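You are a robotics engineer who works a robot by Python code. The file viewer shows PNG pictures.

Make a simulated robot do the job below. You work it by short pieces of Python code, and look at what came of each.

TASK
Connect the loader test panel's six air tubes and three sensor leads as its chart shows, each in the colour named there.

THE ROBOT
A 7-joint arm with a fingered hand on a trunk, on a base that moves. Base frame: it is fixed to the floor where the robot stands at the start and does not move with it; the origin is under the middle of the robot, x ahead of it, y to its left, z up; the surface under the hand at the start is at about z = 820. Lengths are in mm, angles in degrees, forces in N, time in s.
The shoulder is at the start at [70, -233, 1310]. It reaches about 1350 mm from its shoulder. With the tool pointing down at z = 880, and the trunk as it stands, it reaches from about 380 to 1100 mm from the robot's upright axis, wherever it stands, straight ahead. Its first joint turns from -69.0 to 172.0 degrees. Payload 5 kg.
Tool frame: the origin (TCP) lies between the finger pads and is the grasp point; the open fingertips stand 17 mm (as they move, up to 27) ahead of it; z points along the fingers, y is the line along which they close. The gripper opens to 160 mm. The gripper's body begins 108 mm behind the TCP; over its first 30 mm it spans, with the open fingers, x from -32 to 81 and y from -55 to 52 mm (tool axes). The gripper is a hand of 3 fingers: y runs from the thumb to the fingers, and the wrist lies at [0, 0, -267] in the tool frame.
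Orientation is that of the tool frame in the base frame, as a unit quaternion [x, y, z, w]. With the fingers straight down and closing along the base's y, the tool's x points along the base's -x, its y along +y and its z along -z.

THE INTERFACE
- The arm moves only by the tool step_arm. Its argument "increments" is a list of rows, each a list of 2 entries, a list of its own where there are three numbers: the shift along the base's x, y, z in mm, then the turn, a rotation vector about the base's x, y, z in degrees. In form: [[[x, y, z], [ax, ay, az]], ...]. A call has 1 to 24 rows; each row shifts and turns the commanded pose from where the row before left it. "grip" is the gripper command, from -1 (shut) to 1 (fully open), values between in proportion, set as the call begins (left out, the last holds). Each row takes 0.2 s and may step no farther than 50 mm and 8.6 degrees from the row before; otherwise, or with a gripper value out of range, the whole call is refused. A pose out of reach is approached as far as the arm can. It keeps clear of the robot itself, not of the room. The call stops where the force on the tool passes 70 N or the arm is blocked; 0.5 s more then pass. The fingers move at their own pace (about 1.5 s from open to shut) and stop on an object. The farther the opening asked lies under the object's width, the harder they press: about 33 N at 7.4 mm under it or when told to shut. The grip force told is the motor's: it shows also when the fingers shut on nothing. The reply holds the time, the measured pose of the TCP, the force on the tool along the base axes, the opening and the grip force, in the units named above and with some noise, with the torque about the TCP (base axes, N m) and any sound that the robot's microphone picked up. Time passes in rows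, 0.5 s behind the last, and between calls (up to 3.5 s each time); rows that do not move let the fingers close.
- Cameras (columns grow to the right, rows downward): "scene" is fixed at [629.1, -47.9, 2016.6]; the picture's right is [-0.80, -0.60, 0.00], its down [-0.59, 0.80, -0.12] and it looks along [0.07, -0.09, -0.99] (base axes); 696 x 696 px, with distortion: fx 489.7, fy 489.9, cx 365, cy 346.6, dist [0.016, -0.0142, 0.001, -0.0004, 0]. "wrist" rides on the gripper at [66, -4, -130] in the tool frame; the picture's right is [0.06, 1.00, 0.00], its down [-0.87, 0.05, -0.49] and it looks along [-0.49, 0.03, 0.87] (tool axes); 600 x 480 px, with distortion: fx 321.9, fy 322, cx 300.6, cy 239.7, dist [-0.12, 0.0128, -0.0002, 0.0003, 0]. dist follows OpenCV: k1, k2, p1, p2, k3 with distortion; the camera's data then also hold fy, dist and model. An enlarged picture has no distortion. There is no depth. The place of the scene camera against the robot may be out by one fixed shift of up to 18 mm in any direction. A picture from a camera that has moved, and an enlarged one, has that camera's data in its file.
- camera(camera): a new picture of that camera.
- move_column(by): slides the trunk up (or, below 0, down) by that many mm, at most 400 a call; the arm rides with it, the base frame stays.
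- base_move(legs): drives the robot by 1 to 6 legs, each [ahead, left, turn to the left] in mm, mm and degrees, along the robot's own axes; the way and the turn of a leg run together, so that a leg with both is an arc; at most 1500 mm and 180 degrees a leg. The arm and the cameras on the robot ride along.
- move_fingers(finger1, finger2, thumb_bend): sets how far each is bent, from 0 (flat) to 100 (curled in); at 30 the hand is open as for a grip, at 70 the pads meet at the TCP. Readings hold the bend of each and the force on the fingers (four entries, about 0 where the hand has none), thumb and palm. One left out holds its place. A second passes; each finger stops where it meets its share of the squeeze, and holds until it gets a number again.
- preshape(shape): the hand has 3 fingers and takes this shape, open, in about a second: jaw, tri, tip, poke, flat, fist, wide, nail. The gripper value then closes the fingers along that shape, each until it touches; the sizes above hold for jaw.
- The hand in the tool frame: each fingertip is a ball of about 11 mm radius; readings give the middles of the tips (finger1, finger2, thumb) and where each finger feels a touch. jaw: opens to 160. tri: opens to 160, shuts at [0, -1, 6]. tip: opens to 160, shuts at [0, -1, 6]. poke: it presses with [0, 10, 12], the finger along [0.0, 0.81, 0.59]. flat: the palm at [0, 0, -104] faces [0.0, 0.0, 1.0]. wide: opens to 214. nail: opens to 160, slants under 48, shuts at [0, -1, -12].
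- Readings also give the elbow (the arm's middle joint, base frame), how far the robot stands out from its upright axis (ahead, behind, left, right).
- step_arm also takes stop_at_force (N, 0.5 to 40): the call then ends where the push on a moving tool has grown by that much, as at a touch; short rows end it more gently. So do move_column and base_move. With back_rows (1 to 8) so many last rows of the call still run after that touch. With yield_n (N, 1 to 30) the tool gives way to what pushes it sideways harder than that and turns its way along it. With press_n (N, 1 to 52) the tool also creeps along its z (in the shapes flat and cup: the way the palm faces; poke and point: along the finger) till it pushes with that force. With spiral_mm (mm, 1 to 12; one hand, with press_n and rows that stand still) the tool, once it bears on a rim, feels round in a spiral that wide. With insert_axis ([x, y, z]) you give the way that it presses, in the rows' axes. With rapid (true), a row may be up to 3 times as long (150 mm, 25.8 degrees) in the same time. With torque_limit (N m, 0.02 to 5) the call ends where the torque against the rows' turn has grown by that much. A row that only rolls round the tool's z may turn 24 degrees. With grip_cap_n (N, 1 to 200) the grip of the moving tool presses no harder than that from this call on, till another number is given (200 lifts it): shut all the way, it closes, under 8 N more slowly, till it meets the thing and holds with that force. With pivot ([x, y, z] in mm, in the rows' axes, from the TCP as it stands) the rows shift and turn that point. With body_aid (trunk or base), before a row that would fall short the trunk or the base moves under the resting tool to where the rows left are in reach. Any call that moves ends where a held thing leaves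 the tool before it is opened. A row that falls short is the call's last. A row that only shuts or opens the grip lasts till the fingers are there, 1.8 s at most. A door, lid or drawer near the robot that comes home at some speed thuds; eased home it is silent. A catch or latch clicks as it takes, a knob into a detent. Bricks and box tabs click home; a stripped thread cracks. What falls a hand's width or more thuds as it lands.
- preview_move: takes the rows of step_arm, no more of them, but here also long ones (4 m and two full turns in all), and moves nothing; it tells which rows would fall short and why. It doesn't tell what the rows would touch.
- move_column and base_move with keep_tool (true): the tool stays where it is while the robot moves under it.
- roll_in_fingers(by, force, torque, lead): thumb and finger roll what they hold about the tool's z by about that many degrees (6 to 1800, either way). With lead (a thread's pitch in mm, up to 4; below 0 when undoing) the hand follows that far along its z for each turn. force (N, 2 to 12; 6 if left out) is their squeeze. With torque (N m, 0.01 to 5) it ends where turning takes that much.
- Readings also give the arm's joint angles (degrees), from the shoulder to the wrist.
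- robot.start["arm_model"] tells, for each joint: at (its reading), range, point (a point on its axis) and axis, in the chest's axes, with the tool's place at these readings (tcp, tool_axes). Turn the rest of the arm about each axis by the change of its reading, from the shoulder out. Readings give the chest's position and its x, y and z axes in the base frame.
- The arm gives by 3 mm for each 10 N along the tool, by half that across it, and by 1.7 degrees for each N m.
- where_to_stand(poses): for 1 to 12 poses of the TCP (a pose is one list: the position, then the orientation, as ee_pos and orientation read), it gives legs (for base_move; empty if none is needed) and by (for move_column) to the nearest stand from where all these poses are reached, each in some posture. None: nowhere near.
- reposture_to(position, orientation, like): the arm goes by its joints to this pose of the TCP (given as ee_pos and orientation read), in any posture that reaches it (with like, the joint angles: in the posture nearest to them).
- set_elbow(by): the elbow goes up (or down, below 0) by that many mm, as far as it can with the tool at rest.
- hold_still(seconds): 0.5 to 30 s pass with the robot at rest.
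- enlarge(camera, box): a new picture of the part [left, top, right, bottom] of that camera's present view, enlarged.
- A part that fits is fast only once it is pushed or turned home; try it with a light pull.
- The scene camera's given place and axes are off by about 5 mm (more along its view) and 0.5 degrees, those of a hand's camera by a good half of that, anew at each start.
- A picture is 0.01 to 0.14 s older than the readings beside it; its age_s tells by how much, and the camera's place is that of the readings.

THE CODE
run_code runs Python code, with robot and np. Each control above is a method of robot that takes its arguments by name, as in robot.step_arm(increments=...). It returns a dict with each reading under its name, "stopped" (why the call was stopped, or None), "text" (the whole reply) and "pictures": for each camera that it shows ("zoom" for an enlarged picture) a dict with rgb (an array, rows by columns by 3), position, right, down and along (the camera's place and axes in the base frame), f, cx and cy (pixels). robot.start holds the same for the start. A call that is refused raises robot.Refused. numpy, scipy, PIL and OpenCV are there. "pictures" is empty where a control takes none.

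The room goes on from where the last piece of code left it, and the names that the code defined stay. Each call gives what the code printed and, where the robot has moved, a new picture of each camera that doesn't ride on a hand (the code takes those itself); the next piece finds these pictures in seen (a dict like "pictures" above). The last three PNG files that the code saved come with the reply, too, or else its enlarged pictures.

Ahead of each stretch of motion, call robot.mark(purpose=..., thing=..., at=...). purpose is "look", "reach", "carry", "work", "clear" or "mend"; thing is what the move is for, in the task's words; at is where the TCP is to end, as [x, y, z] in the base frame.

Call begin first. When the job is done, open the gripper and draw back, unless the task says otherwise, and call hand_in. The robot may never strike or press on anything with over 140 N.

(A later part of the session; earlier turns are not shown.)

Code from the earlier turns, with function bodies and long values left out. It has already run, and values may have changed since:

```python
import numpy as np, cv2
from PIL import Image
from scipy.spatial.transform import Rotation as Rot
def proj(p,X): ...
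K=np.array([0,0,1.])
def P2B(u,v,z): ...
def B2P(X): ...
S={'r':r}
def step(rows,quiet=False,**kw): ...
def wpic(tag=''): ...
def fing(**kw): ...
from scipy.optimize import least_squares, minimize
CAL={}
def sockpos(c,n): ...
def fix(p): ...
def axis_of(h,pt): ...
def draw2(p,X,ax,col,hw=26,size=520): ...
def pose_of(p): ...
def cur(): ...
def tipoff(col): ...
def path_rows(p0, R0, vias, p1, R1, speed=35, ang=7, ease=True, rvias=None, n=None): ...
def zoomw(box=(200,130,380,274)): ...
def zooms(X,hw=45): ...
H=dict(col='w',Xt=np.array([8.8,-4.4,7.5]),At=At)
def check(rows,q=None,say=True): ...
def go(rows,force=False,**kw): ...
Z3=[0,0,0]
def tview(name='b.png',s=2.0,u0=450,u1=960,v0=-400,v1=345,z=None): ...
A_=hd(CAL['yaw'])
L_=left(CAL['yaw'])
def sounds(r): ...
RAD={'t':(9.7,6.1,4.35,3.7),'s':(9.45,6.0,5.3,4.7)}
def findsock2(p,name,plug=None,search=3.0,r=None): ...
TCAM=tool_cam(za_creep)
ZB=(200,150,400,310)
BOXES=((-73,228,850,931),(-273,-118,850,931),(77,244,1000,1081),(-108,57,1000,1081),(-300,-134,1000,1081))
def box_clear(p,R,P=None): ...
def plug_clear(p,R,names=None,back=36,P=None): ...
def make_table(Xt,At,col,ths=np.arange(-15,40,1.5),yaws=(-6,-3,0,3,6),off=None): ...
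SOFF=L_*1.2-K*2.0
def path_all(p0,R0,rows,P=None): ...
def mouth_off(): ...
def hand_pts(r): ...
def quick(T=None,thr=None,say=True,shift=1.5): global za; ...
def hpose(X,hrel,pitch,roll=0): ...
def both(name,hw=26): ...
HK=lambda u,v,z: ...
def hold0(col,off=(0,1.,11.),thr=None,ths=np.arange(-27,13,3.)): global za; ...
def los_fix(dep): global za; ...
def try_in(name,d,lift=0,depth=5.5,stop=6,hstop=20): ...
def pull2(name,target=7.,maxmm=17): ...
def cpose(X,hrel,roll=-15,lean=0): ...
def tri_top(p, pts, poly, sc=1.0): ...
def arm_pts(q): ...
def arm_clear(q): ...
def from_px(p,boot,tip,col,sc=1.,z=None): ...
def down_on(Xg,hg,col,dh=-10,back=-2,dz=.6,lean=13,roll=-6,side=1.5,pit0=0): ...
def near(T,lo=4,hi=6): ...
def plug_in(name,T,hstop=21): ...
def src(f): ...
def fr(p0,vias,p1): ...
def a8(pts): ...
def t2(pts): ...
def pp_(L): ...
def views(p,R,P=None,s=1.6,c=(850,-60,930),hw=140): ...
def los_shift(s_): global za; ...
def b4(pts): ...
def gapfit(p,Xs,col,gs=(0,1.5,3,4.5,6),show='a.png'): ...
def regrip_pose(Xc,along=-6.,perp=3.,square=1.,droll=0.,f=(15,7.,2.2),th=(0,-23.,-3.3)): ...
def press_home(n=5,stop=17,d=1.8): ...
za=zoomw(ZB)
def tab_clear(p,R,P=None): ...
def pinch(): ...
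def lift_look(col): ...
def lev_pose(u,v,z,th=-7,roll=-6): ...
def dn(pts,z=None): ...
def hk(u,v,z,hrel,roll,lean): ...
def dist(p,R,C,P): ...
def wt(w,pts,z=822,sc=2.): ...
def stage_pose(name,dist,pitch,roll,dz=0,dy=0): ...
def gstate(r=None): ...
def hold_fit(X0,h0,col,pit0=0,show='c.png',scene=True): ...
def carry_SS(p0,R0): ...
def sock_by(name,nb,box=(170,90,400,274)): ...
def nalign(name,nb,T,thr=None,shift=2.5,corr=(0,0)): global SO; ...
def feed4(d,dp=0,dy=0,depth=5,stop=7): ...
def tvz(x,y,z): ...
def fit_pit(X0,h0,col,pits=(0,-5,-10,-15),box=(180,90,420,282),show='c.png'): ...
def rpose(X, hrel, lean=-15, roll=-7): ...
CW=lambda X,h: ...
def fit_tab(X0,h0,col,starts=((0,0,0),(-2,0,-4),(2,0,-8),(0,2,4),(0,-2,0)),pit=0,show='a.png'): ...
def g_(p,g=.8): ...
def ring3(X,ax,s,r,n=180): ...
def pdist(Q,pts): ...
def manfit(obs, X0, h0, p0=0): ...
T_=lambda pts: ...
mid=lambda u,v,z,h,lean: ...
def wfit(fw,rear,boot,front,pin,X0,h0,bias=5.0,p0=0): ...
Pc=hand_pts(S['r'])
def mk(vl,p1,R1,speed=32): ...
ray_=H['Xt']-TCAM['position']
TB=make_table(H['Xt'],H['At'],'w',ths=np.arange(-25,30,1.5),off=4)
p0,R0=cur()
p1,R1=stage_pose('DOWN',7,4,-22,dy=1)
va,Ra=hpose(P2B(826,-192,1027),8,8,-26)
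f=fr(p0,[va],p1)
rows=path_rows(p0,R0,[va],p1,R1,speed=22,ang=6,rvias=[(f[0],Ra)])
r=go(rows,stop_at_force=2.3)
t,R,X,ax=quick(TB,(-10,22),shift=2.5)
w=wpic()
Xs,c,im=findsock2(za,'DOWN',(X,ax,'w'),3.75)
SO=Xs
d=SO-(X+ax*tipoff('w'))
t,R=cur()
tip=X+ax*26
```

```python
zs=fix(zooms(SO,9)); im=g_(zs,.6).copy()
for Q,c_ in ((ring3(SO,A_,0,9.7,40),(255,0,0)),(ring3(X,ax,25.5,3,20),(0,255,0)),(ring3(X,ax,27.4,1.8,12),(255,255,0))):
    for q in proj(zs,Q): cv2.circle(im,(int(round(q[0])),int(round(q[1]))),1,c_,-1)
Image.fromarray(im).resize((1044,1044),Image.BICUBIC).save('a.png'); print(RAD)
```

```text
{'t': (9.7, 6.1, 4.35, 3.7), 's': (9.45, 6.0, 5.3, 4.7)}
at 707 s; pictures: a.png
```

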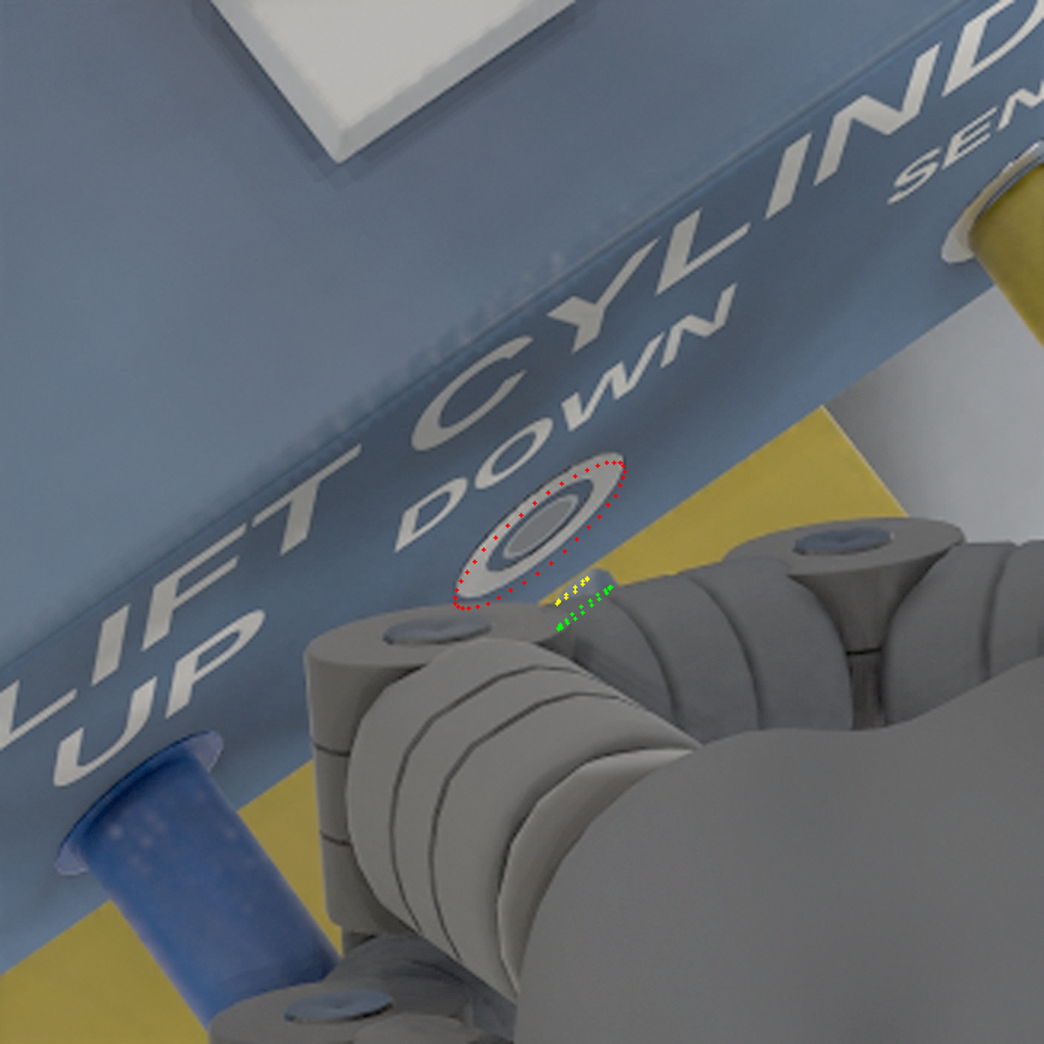

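```python
robot.mark(purpose='work',thing='push white air tube into LIFT CYLINDER DOWN',at=(cur()[0]+A_*21).tolist())
def feed5(d,dp=0,dy=0,dr0=0,dr1=0,depth=4.5,stop=7):
    t0,R0=pose_of(za); tip=H['X']+H['ax']*tipoff(H['col']); al=d@A_; lat=d-A_*al; first=max(al-2.5,0); rv=-L_*dp+K*dy+A_*dr0
    rows=[[(lat*.7+A_*first*.6).tolist(),(rv*.6).tolist()],[(lat*.3+A_*first*.4).tolist(),(rv*.4).tolist()]]; rem=al-first+depth; n=int(np.ceil(rem/1.8)); rows+=[[(A_*rem/n).tolist(),(A_*dr1/n).tolist()]]*n
    r=step(rows,stop_at_force=stop,pivot=(tip-t0).tolist()); t,R=cur(); mv=t+R.apply(R0.inv().apply(tip-t0))-tip; F=-np.array(r['contact_force'])@A_; dep=mv@A_-al
    print('   fed',np.round([mv@A_,mv@L_,mv[2]],1),'pin depth by hand',round(dep,1),'F',round(F,1),sounds(r)); return dep,F,r
dep,F,r=feed5(d+L_*0.1+K*0.2,dp=-3,dy=-1,dr0=3,dr1=6.5,depth=4.3,stop=7)
t,R,X,ax=quick(TB,near(TB,10,10),shift=2.5); gstate(); mouth_off(); S['al']=(za,X,ax,SO,'DOWN'); zs=both('DOWN'); print(box_clear(t,R,Pc),plug_clear(t,R,P=Pc),r['finger forces'])
```

```text
t 708.7 P [ 894.18 -206.16 1031.3 ] F(uvz) [-5.06  2.08 -2.6 ] M [0.07, 0.06, -0.05] open 12.2 gf 15.9 J [10.3, 119.7, -111.3, 101.3, 16.3, -12.0, 101.1] stop: None
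   fed [10.8  0.9 -1.5] pin depth by hand 2.6 F 5.0 []
quick: Xt [ 6.71 -7.5   8.19] th [ 8. -0.] cost -0.46 yaw,pitch [-0.4  8.6]
  N 17.1 15.3 tips [14.8  2.  -0.4] [  0.5 -19.7  -3.7] dist 26.2 touch [12.0, -4.3, 4.6] [7.8, -15.4, 6.6] apart 12.0 | ahead 5.2 off 9.0
   axis at face (left,up) [2.48 0.65] depth 2.3
(5.3, 'f2m') {'UP': (1.4, 'f1d'), 'LS': (12.7, 'thd')} [17.1, 0.0, 0.0, 0.0, 15.3, 0.0]
at 709 s; pictures: scene, a.png
```

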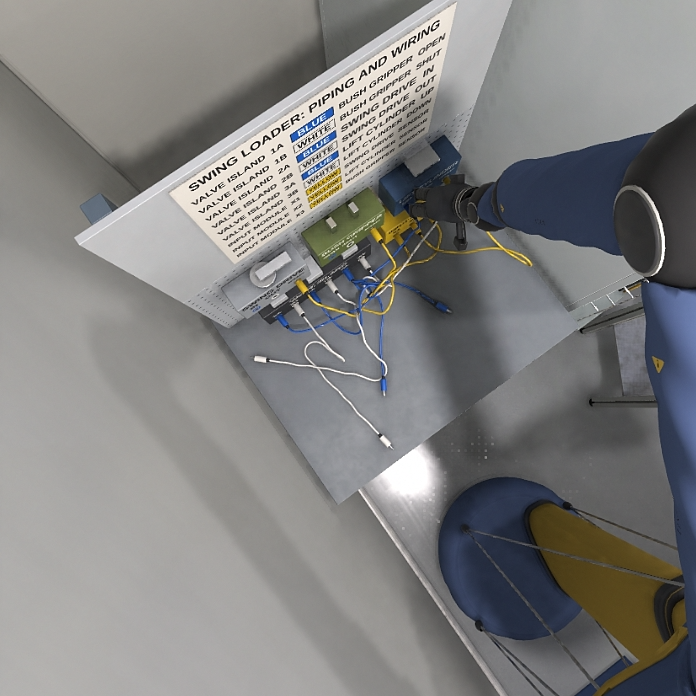

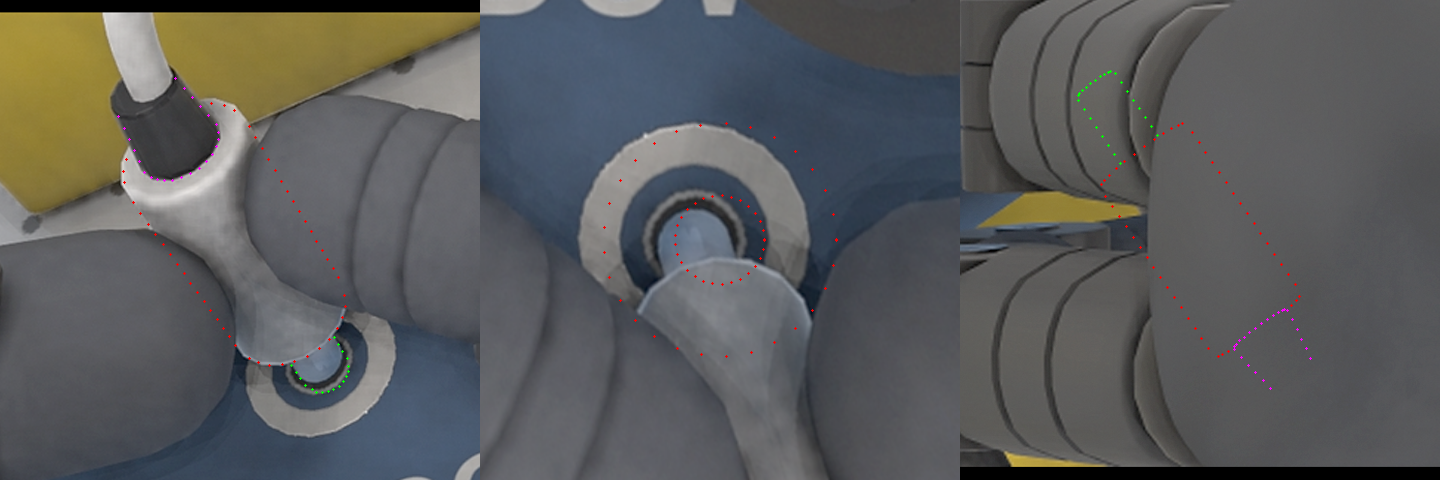

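```python
Xs,c,im=findsock2(za,'DOWN',(X,ax,'w'),4.); SO=Xs; print(B2P(SO-sockpos(CAL,'DOWN')),c); mouth_off()
t0,R0=cur(); pv=X-ax*3-t0
rows=[[(A_*2+K*0.4).tolist(),Z3],[(A_*2+K*0.4).tolist(),Z3]]+[[(A_*2+K*.3).tolist(),(-L_*1.0+A_*.5).tolist()]]*6
r=step(rows,stop_at_force=15,pivot=pv.tolist()); print(B2P(cur()[0]-t0).round(1),sounds(r),r['finger forces'],r['touch'])
t,R,X,ax=quick(TB,near(TB,14,8),shift=2.5); gstate(); mouth_off(); S['al']=(za,X,ax,SO,'DOWN'); zs=both('DOWN'); print(box_clear(t,R,Pc),plug_clear(t,R,P=Pc))
```

```text
[ 0.    1.83 -2.66] 1.0762236446168925
   axis at face (left,up) [0.31 0.61] depth 2.2
t 710.7 P [ 906.28 -204.65 1035.5 ] F(uvz) [-10.49   6.65  -0.4 ] M [0.12, 0.08, -0.1] open 12.8 gf 11.6 J [13.1, 118.8, -115.1, 100.9, 22.4, -17.1, 100.5] stop: None
[13.7  1.1  4.8] [] [15.0, 0.0, 0.0, 0.0, 8.2, 0.1] [[11.1, -6.3, 6.3], None, [7.0, -17.5, 5.7]]
quick: Xt [  7.23 -10.32   8.23] th [16.53 -5.2 ] cost -0.21 yaw,pitch [-7.1 22. ]
  N 15.0 8.2 tips [14.8  0.2 -0.9] [  0.4 -22.4  -4.3] dist 27.0 touch [11.1, -6.3, 6.3] [7.0, -17.5, 5.7] apart 11.9 | ahead 3.2 off 10.4
   axis at face (left,up) [-1.3   4.27] depth 13.8
(0.0, 'f1d') {'UP': (3.2, 'f1d'), 'LS': (10.0, 'thd')}
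at 711 s; pictures: scene, a.png
```

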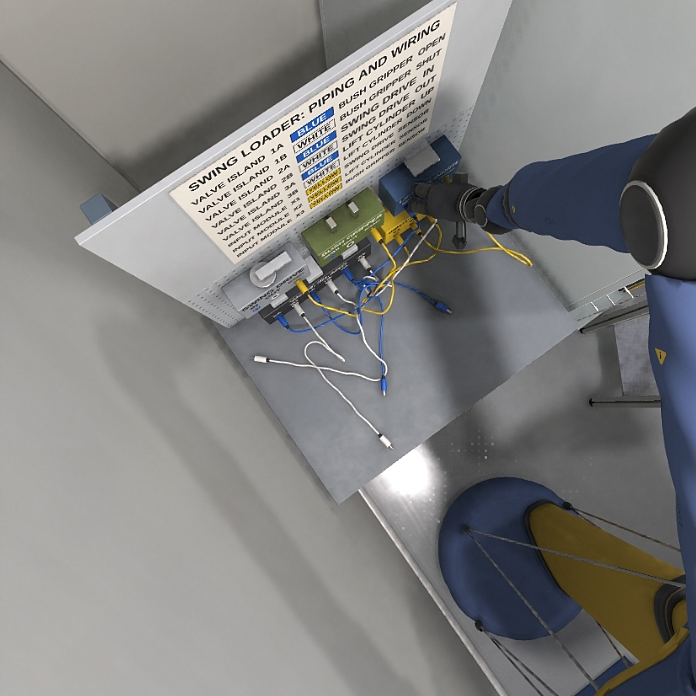

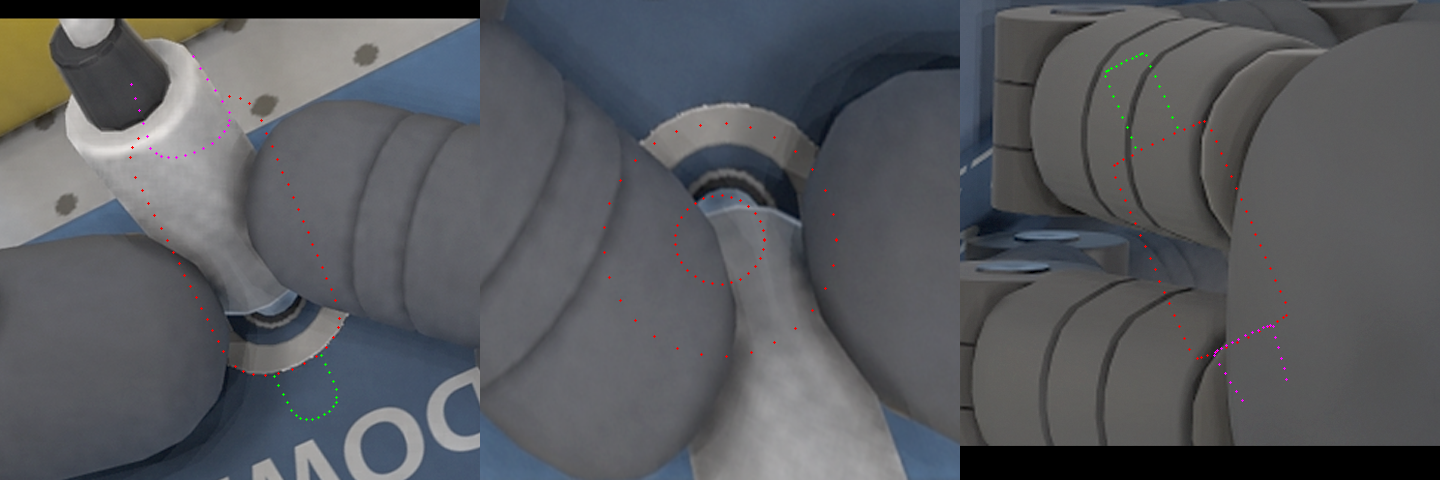

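```python
zw=zoomw((225,140,345,260)); fw=fix(zw); Image.fromarray(g_(zw,.7)).resize((1200,958),Image.BICUBIC).save('a.png')
Xs,c,im=findsock2(za,'DOWN',None,5.); print(B2P(Xs-sockpos(CAL,'DOWN')),c); Image.fromarray(im).save('b.png')
```

```text
[-0.    1.23 -0.94] 0.5932408914974964
at 711 s; pictures: a.png, b.png
```

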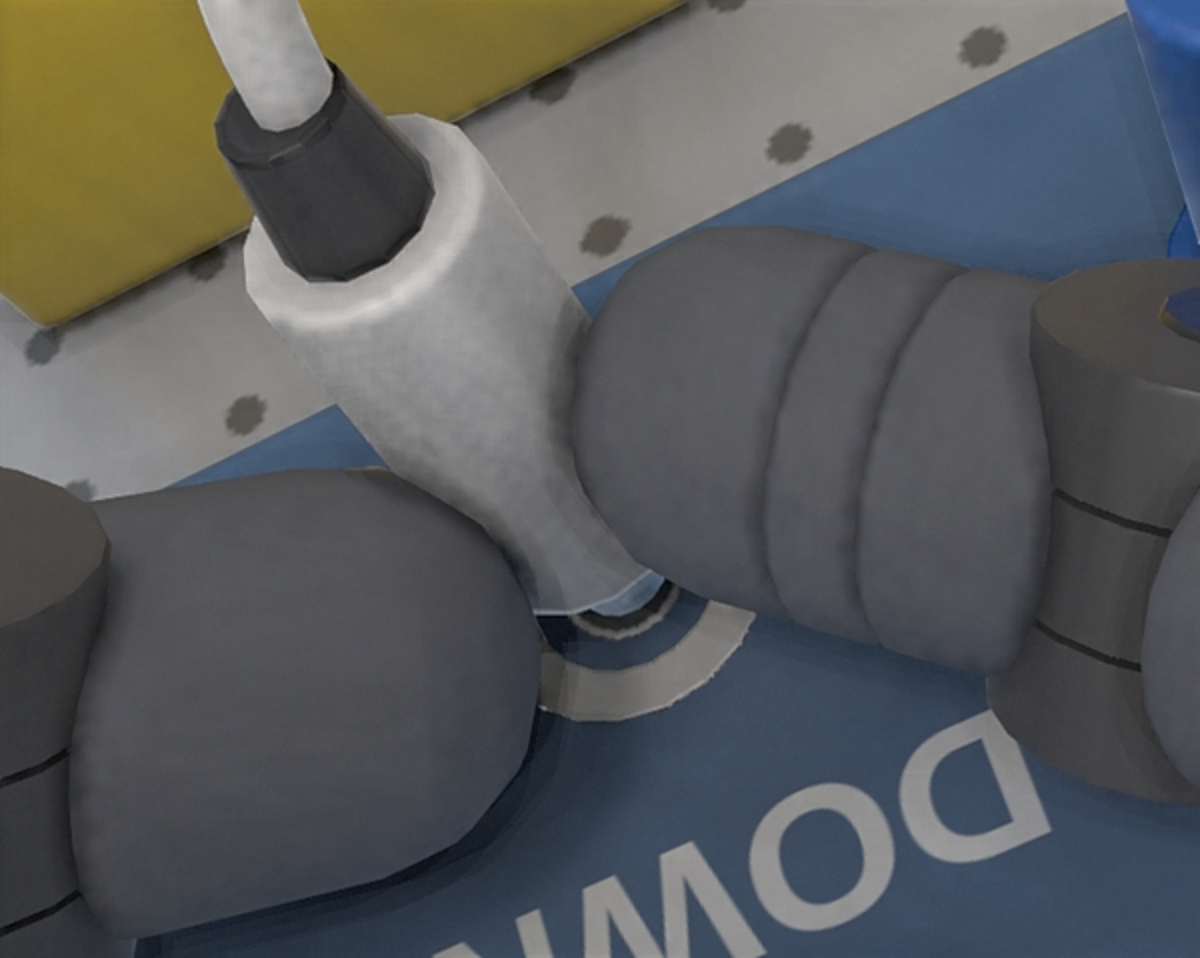

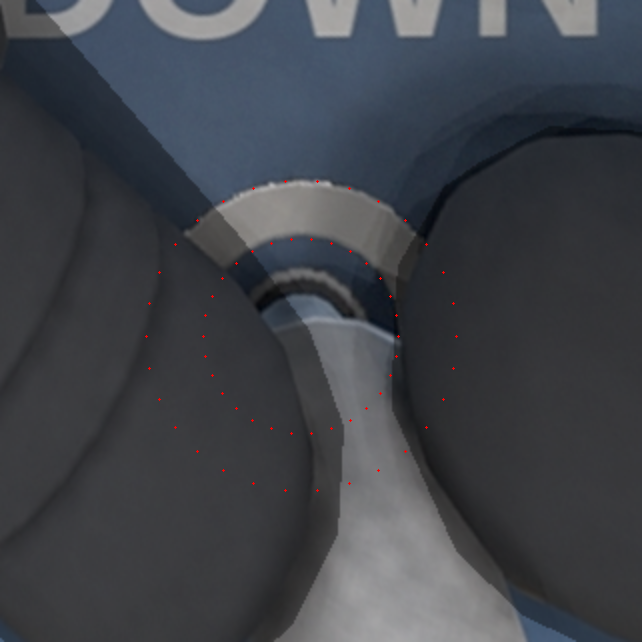

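```python
SO=Xs
def sfit(fw,SO,rear,boot,front,sc=2.,x0=(6,0,5),soft=.7):
    rear=np.array(rear)/sc; front=np.array(front)/sc; boot=np.array(boot)/sc
    def geo(x):
        ax=axis_of(CAL['yaw']+x[1],x[2]); return SO+L_*x[3]+K*x[4]-ax*(x[0]+14),ax
    def res(x):
        X,ax=geo(x); mm=np.linalg.norm(X-fw['position'])/fw['f']
        return np.r_[mm*pdist(proj(fw,ring3(X,ax,-14,7)),rear),mm*pdist(proj(fw,ring3(X,ax,14,7)),front),mm*(proj(fw,X-ax*22)[0]-boot),x[3]*.2/soft,x[4]*.2/soft]
    s=least_squares(res,[*x0,0,0]); X,ax=geo(s.x); print('gap,yaw,pitch,offs',s.x.round(1),'rms',np.sqrt(np.mean(s.fun**2)).round(2))
    t,R=cur(); ft=t+R.apply(np.array(S['r']['fingertips']))[[0,2]]-X; print('  balls F,T',np.round([ft@ax,ft@L_,ft[:,2]],1).T.tolist()); return s.x,X,ax
x,X,ax=sfit(fw,SO,[(245,270),(248,240),(258,305),(395,115),(420,113),(458,125)],(277,112),[(535,613),(570,613),(610,597),(650,571)])
H.update(Xt=R.inv().apply(X-t),At=R.inv().apply(ax),X=X,ax=ax); gstate()
Image.fromarray(draw2(fw,X,ax,'w',hw=26,size=700)).save('a.png')
r=robot.camera(camera='wrist'); print(B2P(r['contact_force']))
```

```text
gap,yaw,pitch,offs [ 5.3 -0.4  8.3  0.2 -0.9] rms 0.13
  balls F,T [[3.7, 13.0, 9.0], [3.6, -13.8, 12.0]]
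  N 15.0 8.2 tips [14.8  0.2 -0.9] [  0.4 -22.4  -4.3] dist 27.0 touch [11.1, -6.3, 6.3] [7.0, -17.5, 5.7] apart 11.9 | ahead -3.6 off 10.1
Traceback (most recent call last):
  File "code484", line 14, in <module>
    r=robot.camera(camera='wrist'); print(B2P(r['contact_force']))
                                              ~^^^^^^^^^^^^^^^^^
KeyError: 'contact_force'
at 711 s; pictures: a.png
```

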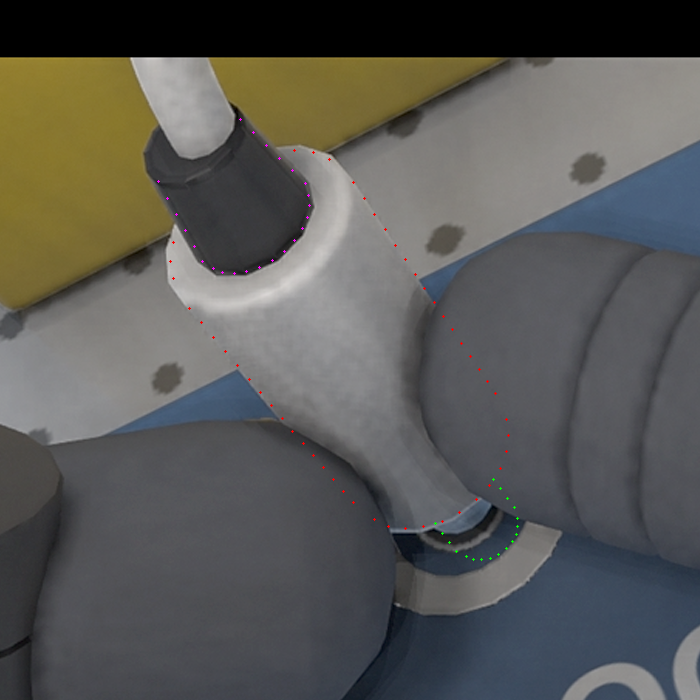

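```python
t,R=cur()
Pop=hand_pts({'fingertips':[[15,11,3.5],0,[0,-27,-4.5]]}); print('open here',box_clear(t-A_*2,R,Pop),plug_clear(t-A_*2,R,P=Pop))
Xc=X+K*1.0
for al,perp,dr,sq in ((-7,4,0,1),(-7,4,4,1),(-7,6,0,1),(-7,6,4,1),(-8,5,2,.5),(-8,5,2,0)):
    print(al,perp,dr,sq); pn,Rn=regrip_pose(Xc,al,perp,sq,dr); print('      home:',box_clear(pn+A_*6,Rn,Pc),plug_clear(pn+A_*6,Rn,P=Pc))
```

```text
open here (0.0, 'f1d') {'UP': (2.4, 'f1tip'), 'LS': (4.7, 'thd')}
-7 4 0 1
square by 7.4 move [-12.   -0.9  -5. ] [array([-7.1, 17.2,  2.6]), array([ -6.9, -16.6,   5.4])] (10.4, 'f2m') {'UP': (2.6, 'f1d'), 'LS': (4.7, 'thd')} {'LS': (8, 'thd'), 'UP': (8, 'f1d')}
      home: (6.8, 'thtip') {'UP': (-0.1, 'f1d'), 'LS': (4.5, 'thd')}
-7 4 4 1
square by 7.4 move [-12.   -1.6  -4.7] [array([-7.1, 17. ,  3.8]), array([ -6.9, -17. ,   4.2])] (11.3, 'f2m') {'UP': (5.3, 'f1d'), 'LS': (1.8, 'thd')} {'LS': (7, 'thd'), 'UP': (11, 'f1d')}
      home: (6.8, 'thtip') {'UP': (3.0, 'f1d'), 'LS': (1.6, 'thd')}
-7 6 0 1
square by 7.4 move [-12.1  -0.8  -3. ] [array([-7.1, 17.4,  4.6]), array([ -6.9, -16.5,   7.4])] (11.8, 'f2m') {'UP': (4.2, 'f1d'), 'LS': (6.4, 'thd')} {'LS': (9, 'thd'), 'UP': (9, 'f1d')}
      home: (6.8, 'thtip') {'UP': (1.9, 'f1d'), 'LS': (6.0, 'thd')}
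-7 6 4 1
square by 7.4 move [-12.   -1.6  -2.7] [array([-7.1, 17. ,  5.8]), array([ -6.9, -17. ,   6.2])] (12.8, 'f2m') {'UP': (7.1, 'f1d'), 'LS': (3.1, 'thd')} {'LS': (7, 'thd'), 'UP': (12, 'f1d')}
      home: (6.8, 'thtip') {'UP': (5.0, 'f1d'), 'LS': (3.1, 'thd')}
-8 5 2 0.5
square by 7.4 move [-12.8  -1.8  -3.8] [array([-7. , 17.1,  4.2]), array([ -9. , -16.8,   5.8])] (11.6, 'f2m') {'UP': (4.5, 'f1d'), 'LS': (4.2, 'thd')} {'LS': (8, 'thd'), 'UP': (10, 'f1d')}
      home: (7.9, 'f1d') {'UP': (1.9, 'f1d'), 'LS': (5.6, 'thd')}
-8 5 2 0
square by 7.4 move [-12.6  -2.3  -3.8] [array([-5.9, 17. ,  4.2]), array([-10.1, -16.7,   5.8])] (11.1, 'f2m') {'UP': (4.4, 'f1d'), 'LS': (5.3, 'thd')} {'LS': (7, 'thd'), 'UP': (12, 'f1d')}
      home: (5.8, 'f1d') {'UP': (1.7, 'f1d'), 'LS': (7.5, 'thd')}
at 711 s; pictures: none, as the robot has not moved
```

```python
robot.mark(purpose='mend',thing='regrip the half-seated white plug at DOWN',at=(cur()[0]-A_*12-K*4).tolist())
r=step([[(-A_*4.5+L_*1.5).tolist(),Z3]]); print(r['finger forces'])
r=fing(finger1=70,thumb_bend=57)
zw=zoomw((225,140,345,260)); fw=fix(zw); Image.fromarray(g_(zw,.7)).resize((1200,958),Image.BICUBIC).save('a.png')
```

```text
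t 711.1 P [ 906.06 -204.61 1035.7 ] F(uvz) [-1.68  3.35 -0.8 ] M [0.05, 0.03, -0.02] open 12.9 gf 10.4 J [13.1, 118.8, -115.1, 101.2, 22.5, -17.6, 100.3] stop: None
[12.1, 0.0, 0.0, 0.0, 8.8, 0.0]
t 712.4 bend [70.0, 100.0, 58.0] tips [[15.1, 10.2, 7.6], [-15.9, -25.9, -52.9], [-0.4, -24.4, -5.2]] ff [7.5, 0.1, 0.0, 0.0, 0.0, 0.0] gf 4.0 F(uvz) [-7.34 -2.32  2.6 ] stop None
at 712 s; pictures: scene, a.png
```

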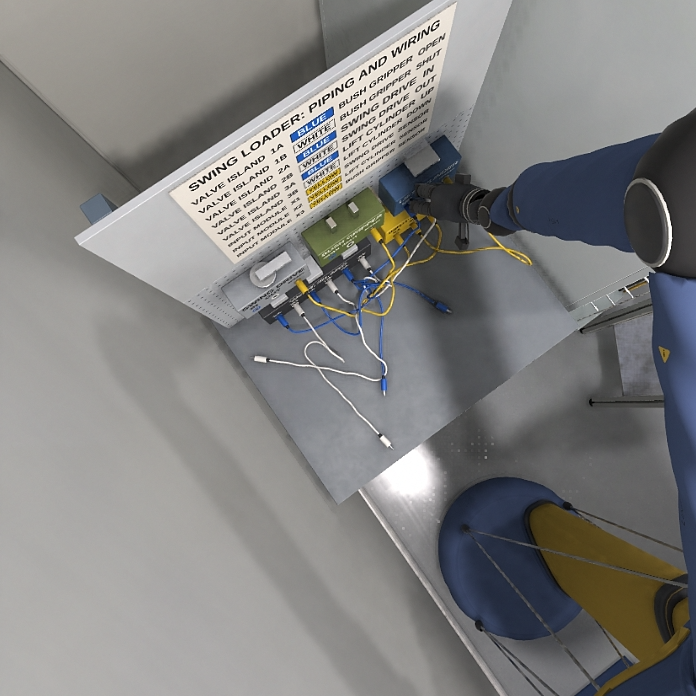

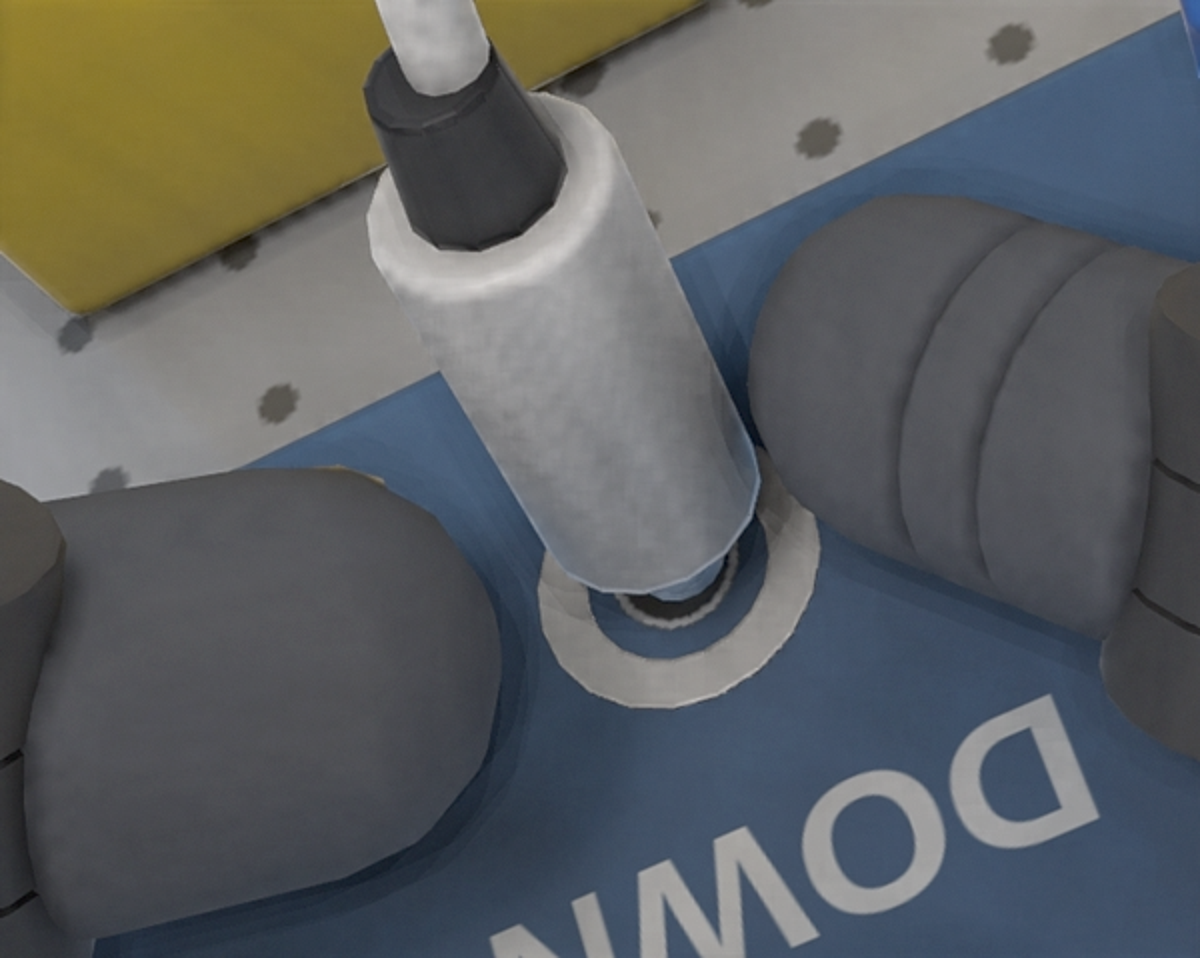

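```python
za=zoomw(ZB); Xs,c,im=findsock2(za,'DOWN',None,5.); print(B2P(Xs-sockpos(CAL,'DOWN')),c); SO=Xs
x,X,ax=sfit(fw,SO,[(368,215),(372,255),(385,170),(545,92),(585,108),(612,140)],(428,82),[(555,565),(585,587),(630,595),(680,583),(725,550),(755,505)])
pn,Rn=regrip_pose(X,-7.5,4.5,0.8,2)
p0,R0=cur(); F=np.array(S['r']['contact_force']); comp=F*0.4     # the arm is bent by the knuckle's push
rows=path_rows(p0,R0,[p0+(pn-p0)*.5+K*1.5],pn+comp,Rn,n=3); r=step(rows); print(B2P(cur()[0]-pn),r['finger forces'])
zw=zoomw((225,140,345,260)); fw=fix(zw); Image.fromarray(g_(zw,.7)).resize((1200,958),Image.BICUBIC).save('a.png')
```

```text
[ 0.    0.61 -1.48] 1.2321412793916107
gap,yaw,pitch,offs [ 6.5 -5.9  7.7  0.3 -0.3] rms 0.09
  balls F,T [[6.8, 17.6, 5.9], [1.8, -20.4, 13.5]]
square by 7.1 move [-9.2  3.  -6.2] [array([-7.2, 17.2,  3.6]), array([ -7.8, -16.8,   5.3])] (12.1, 'f2m') {'UP': (2.6, 'f1d'), 'LS': (4.2, 'thd')} {'LS': (8, 'thd'), 'UP': (8, 'f1d')}
t 714.3 P [ 894.51 -203.22 1030.6 ] F(uvz) [-0.52 -0.69  1.2 ] M [0.01, -0.02, 0.0] open 25.9 gf 0.9 J [14.1, 117.7, -119.9, 100.7, 31.3, -16.1, 94.3] stop: None
[ 1.09 -0.45 -0.07] [1.2, 0.1, 0.0, 0.0, 0.0, 0.0]
at 714 s; pictures: scene, a.png
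```

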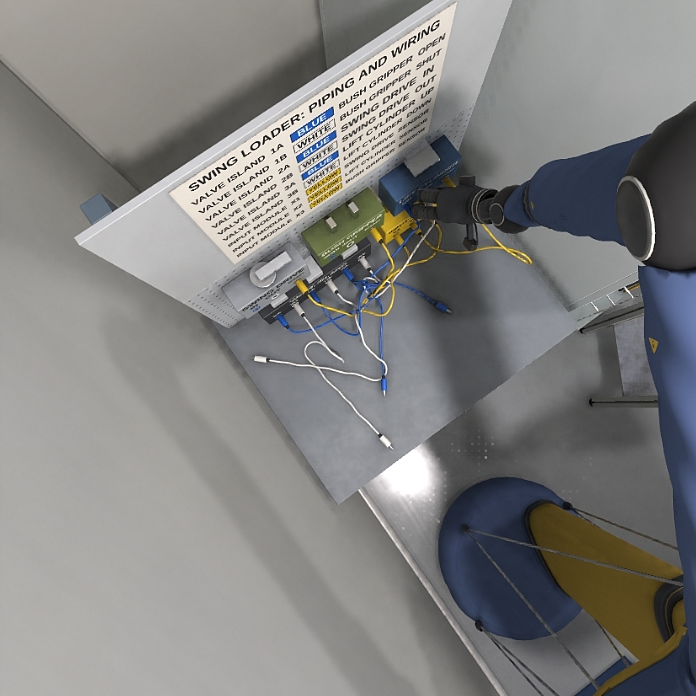

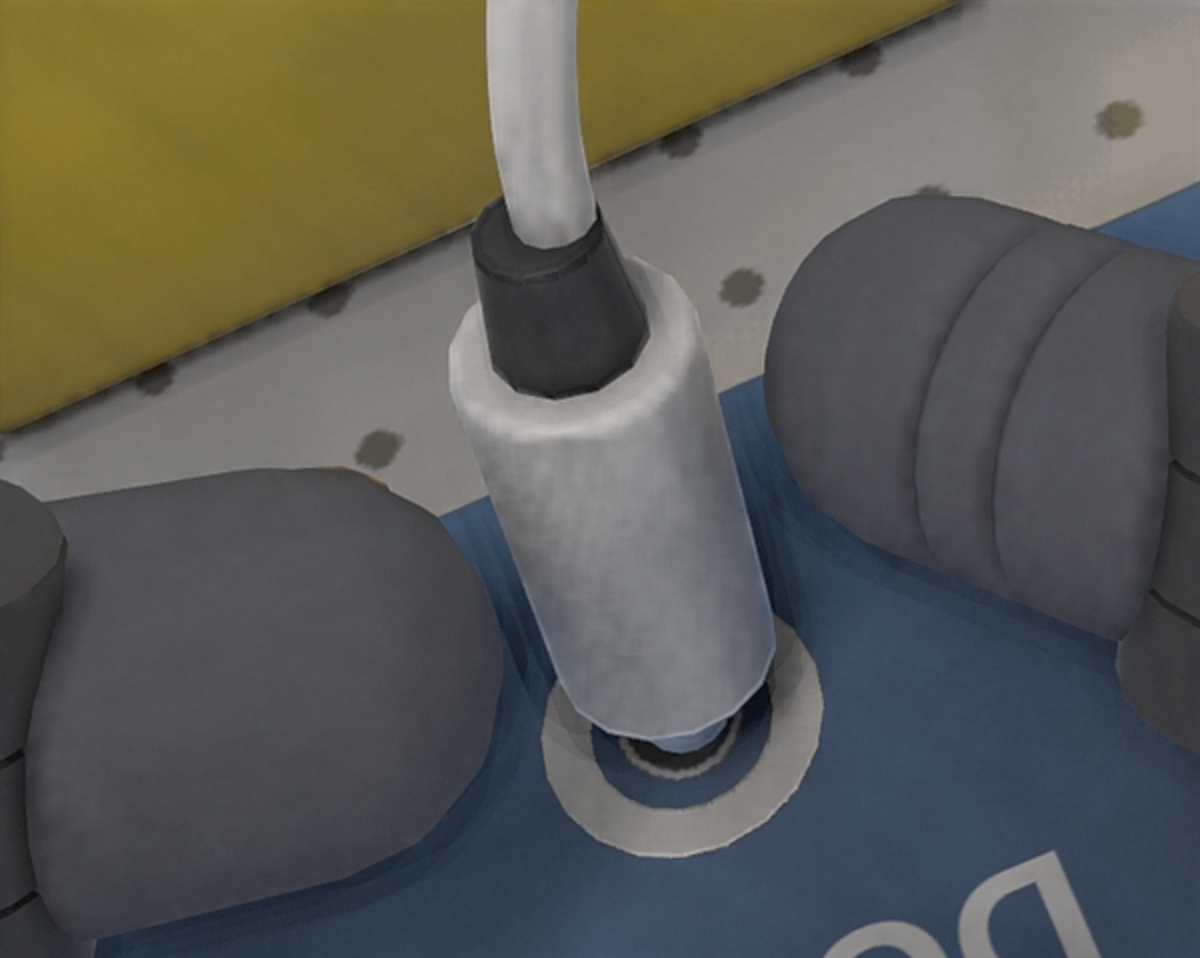

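```python
za=zoomw(ZB); Xs,c,im=findsock2(za,'DOWN',None,5.); print(B2P(Xs-sockpos(CAL,'DOWN')),c); SO=Xs
x,X,ax=sfit(fw,SO,[(449,355),(452,390),(470,312),(635,258),(670,275),(697,310)],(540,238),[(570,700),(600,727),(650,741),(700,733),(745,702),(772,660)])
t,R=cur(); H.update(Xt=R.inv().apply(X-t),At=R.inv().apply(ax),X=X,ax=ax)
r=fing(finger1=76,thumb_bend=63); gstate()
zw=zoomw((225,140,345,260)); fw=fix(zw); Image.fromarray(g_(zw,.7)).resize((1200,958),Image.BICUBIC).save('a.png')
```

```text
[ 0.    0.75 -1.95] 1.3752346168901397
gap,yaw,pitch,offs [ 6.8 -8.1  8.4  0.7 -0.2] rms 0.07
  balls F,T [[-4.3, 19.2, 1.7], [-3.9, -19.9, 7.2]]
t 715.5 bend [71.0, 100.0, 63.0] tips [[14.8, 8.4, 4.0], [-15.9, -25.9, -52.9], [0.1, -16.6, -4.2]] ff [9.2, 0.0, 0.0, 0.0, 12.1, 0.1] gf 11.0 F(uvz) [-0.16 -3.82 -0.2 ] stop None
  N 9.2 12.1 tips [14.8  8.4  4. ] [  0.1 -16.6  -4.2] dist 30.1 touch [13.6, -0.6, 2.5] [4.0, -9.9, 1.5] apart 13.4 | ahead 4.0 off 6.9
at 716 s; pictures: scene, a.png
```

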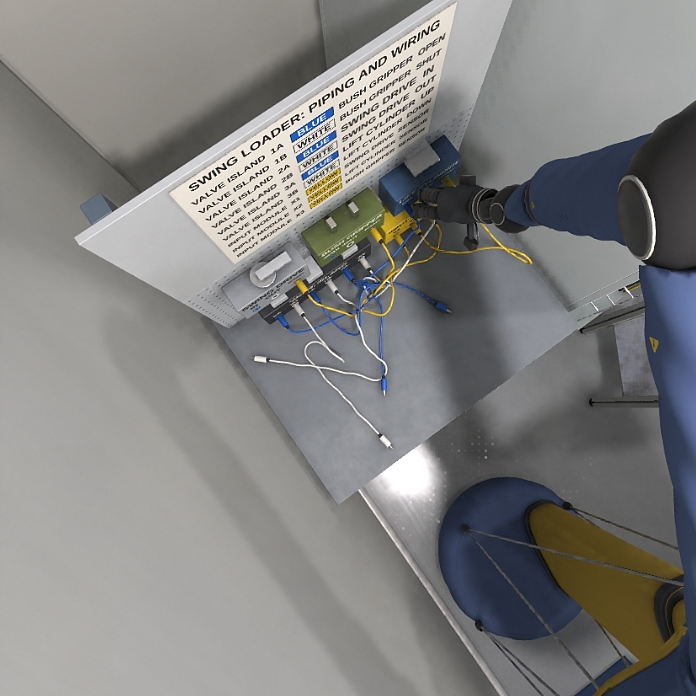

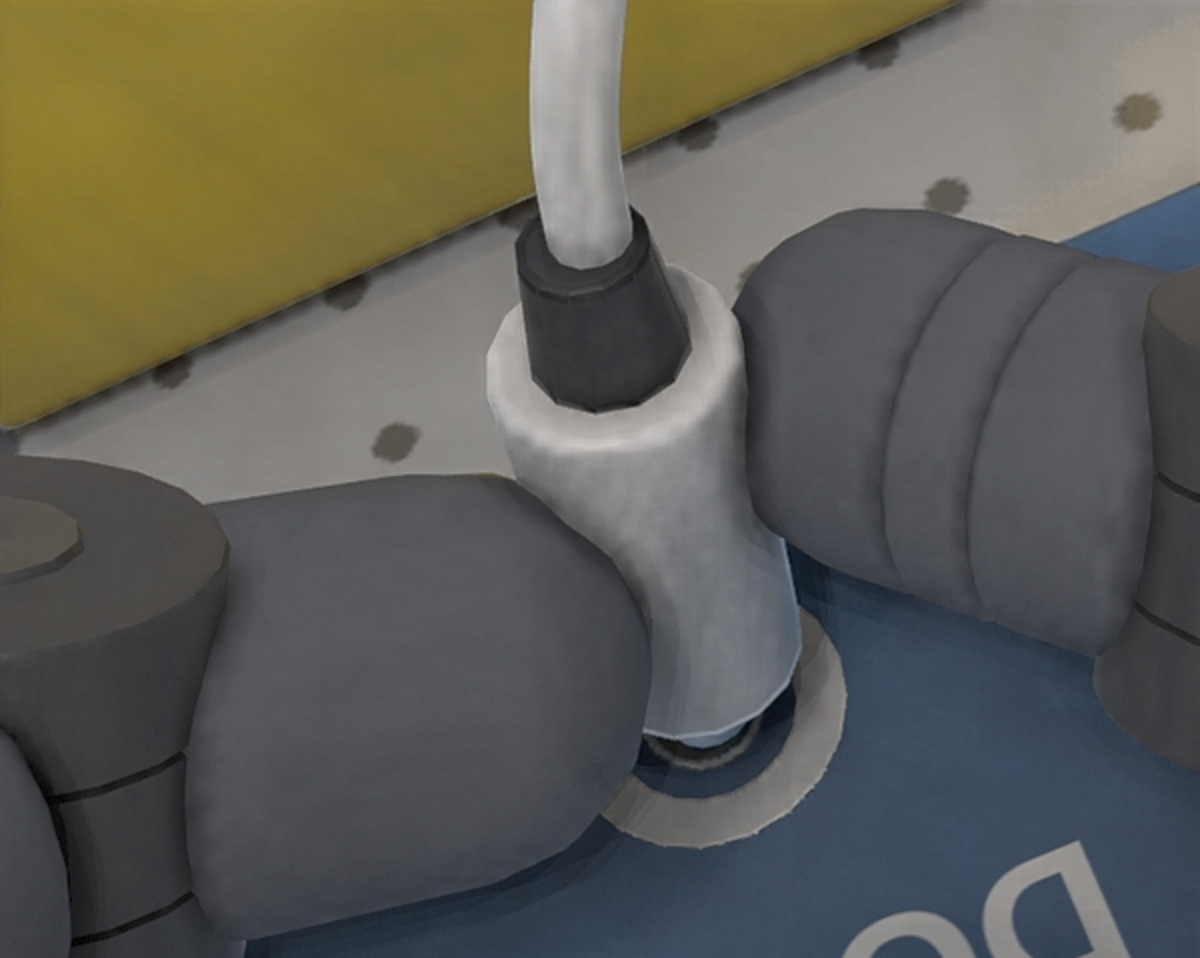

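```python
robot.mark(purpose='work',thing='push white air tube home into LIFT CYLINDER DOWN',at=(cur()[0]+A_*7-L_*4+K*4).tolist())
r=fing(finger1=77); gstate()
F=np.array(r['contact_force']); fl=F@L_; mv=-L_*(3.6+max(0,(2-fl))*0.3)+K*3.6
r=step([[(mv*.5+A_*.3).tolist(),Z3],[(mv*.5+A_*.3).tolist(),Z3]]); gstate()
zw=zoomw((225,140,345,260)); fw=fix(zw); Image.fromarray(g_(zw,.7)).resize((1200,958),Image.BICUBIC).save('a.png')
```

```text
t 716.4 bend [72.0, 100.0, 62.0] tips [[15.4, 6.0, 1.8], [-15.9, -25.9, -52.9], [0.4, -17.7, -5.3]] ff [9.6, 0.1, 0.0, 0.1, 12.0, 0.0] gf 10.5 F(uvz) [ 1.9  -4.02 -0.3 ] stop None
  N 9.6 12.0 tips [15.4  6.   1.8] [  0.4 -17.7  -5.3] dist 28.9 touch [12.3, 0.6, 2.2] [4.5, -10.6, -0.5] apart 13.9 | ahead 5.5 off 7.5
t 717.2 P [ 895.42 -205.77 1033.8 ] F(uvz) [-2.95  1.69 -3.7 ] M [0.06, 0.02, -0.06] open 14.9 gf 10.9 J [14.1, 118.0, -120.2, 100.6, 31.5, -15.7, 94.4] stop: None
  N 11.0 10.8 tips [15.   8.2  2.3] [  0.1 -17.1  -5.5] dist 30.4 touch [13.5, -0.3, 1.4] [5.9, -11.4, 3.3] apart 13.6 | ahead 4.8 off 8.0
at 717 s; pictures: scene, a.png
```

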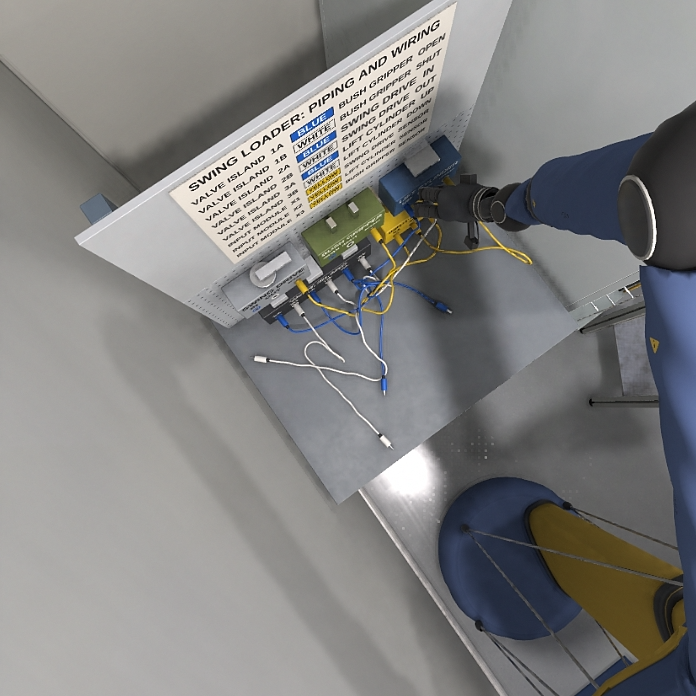

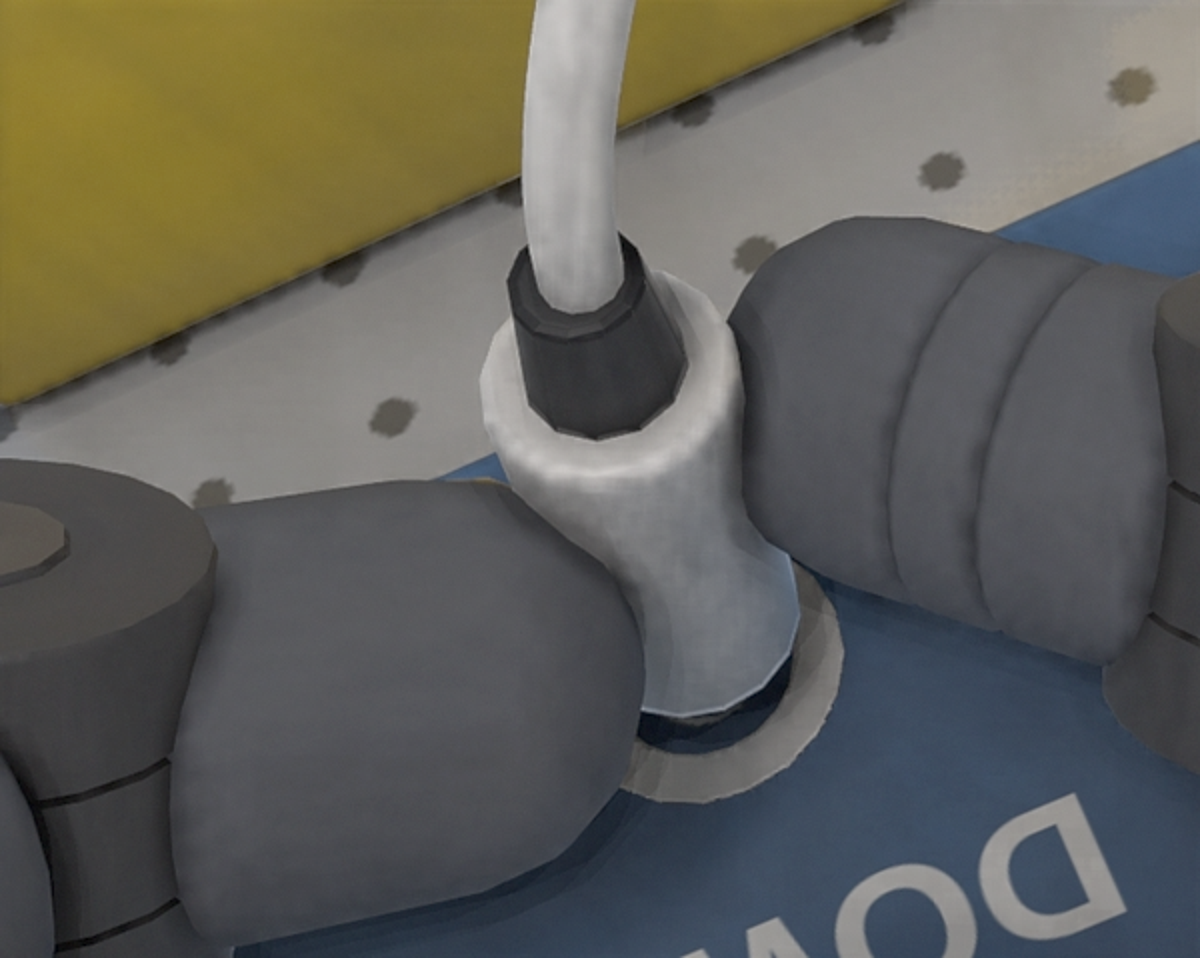

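```python
za=zoomw(ZB); Xs,c,im=findsock2(za,'DOWN',None,5.); print(B2P(Xs-sockpos(CAL,'DOWN')),c); SO=Xs
x,X,ax=sfit(fw,SO,[(480,380),(483,420),(500,330),(665,272),(700,292),(730,330)],(575,287),[(645,712),(690,717),(735,708),(770,680),(797,635)])
t,R=cur(); H.update(Xt=R.inv().apply(X-t),At=R.inv().apply(ax),X=X,ax=ax)
r=fing(finger1=79,thumb_bend=68); gstate()
zw=zoomw((225,140,345,260)); fw=fix(zw); Image.fromarray(g_(zw,.7)).resize((1200,958),Image.BICUBIC).save('a.png')
```

```text
[ 0.    1.06 -0.85] 0.8568159427357868
gap,yaw,pitch,offs [ 6.3 -5.9 -0.7  0.5  0. ] rms 0.06
  balls F,T [[-6.2, 14.9, 3.4], [-4.1, -15.1, 8.4]]
t 718.1 bend [72.0, 100.0, 68.0] tips [[15.0, 8.2, 2.3], [-15.9, -25.9, -52.9], [-0.3, -13.3, 1.2]] ff [11.5, 0.1, 0.0, 0.0, 16.3, 0.0] gf 14.0 F(uvz) [-5.7  -2.53  1.3 ] stop None
  N 11.5 16.3 tips [15.   8.2  2.3] [ -0.3 -13.3   1.2] dist 26.4 touch [14.0, 0.6, 4.7] [5.7, -9.4, 7.7] apart 13.3 | ahead 2.7 off 4.3
at 718 s; pictures: scene, a.png
```

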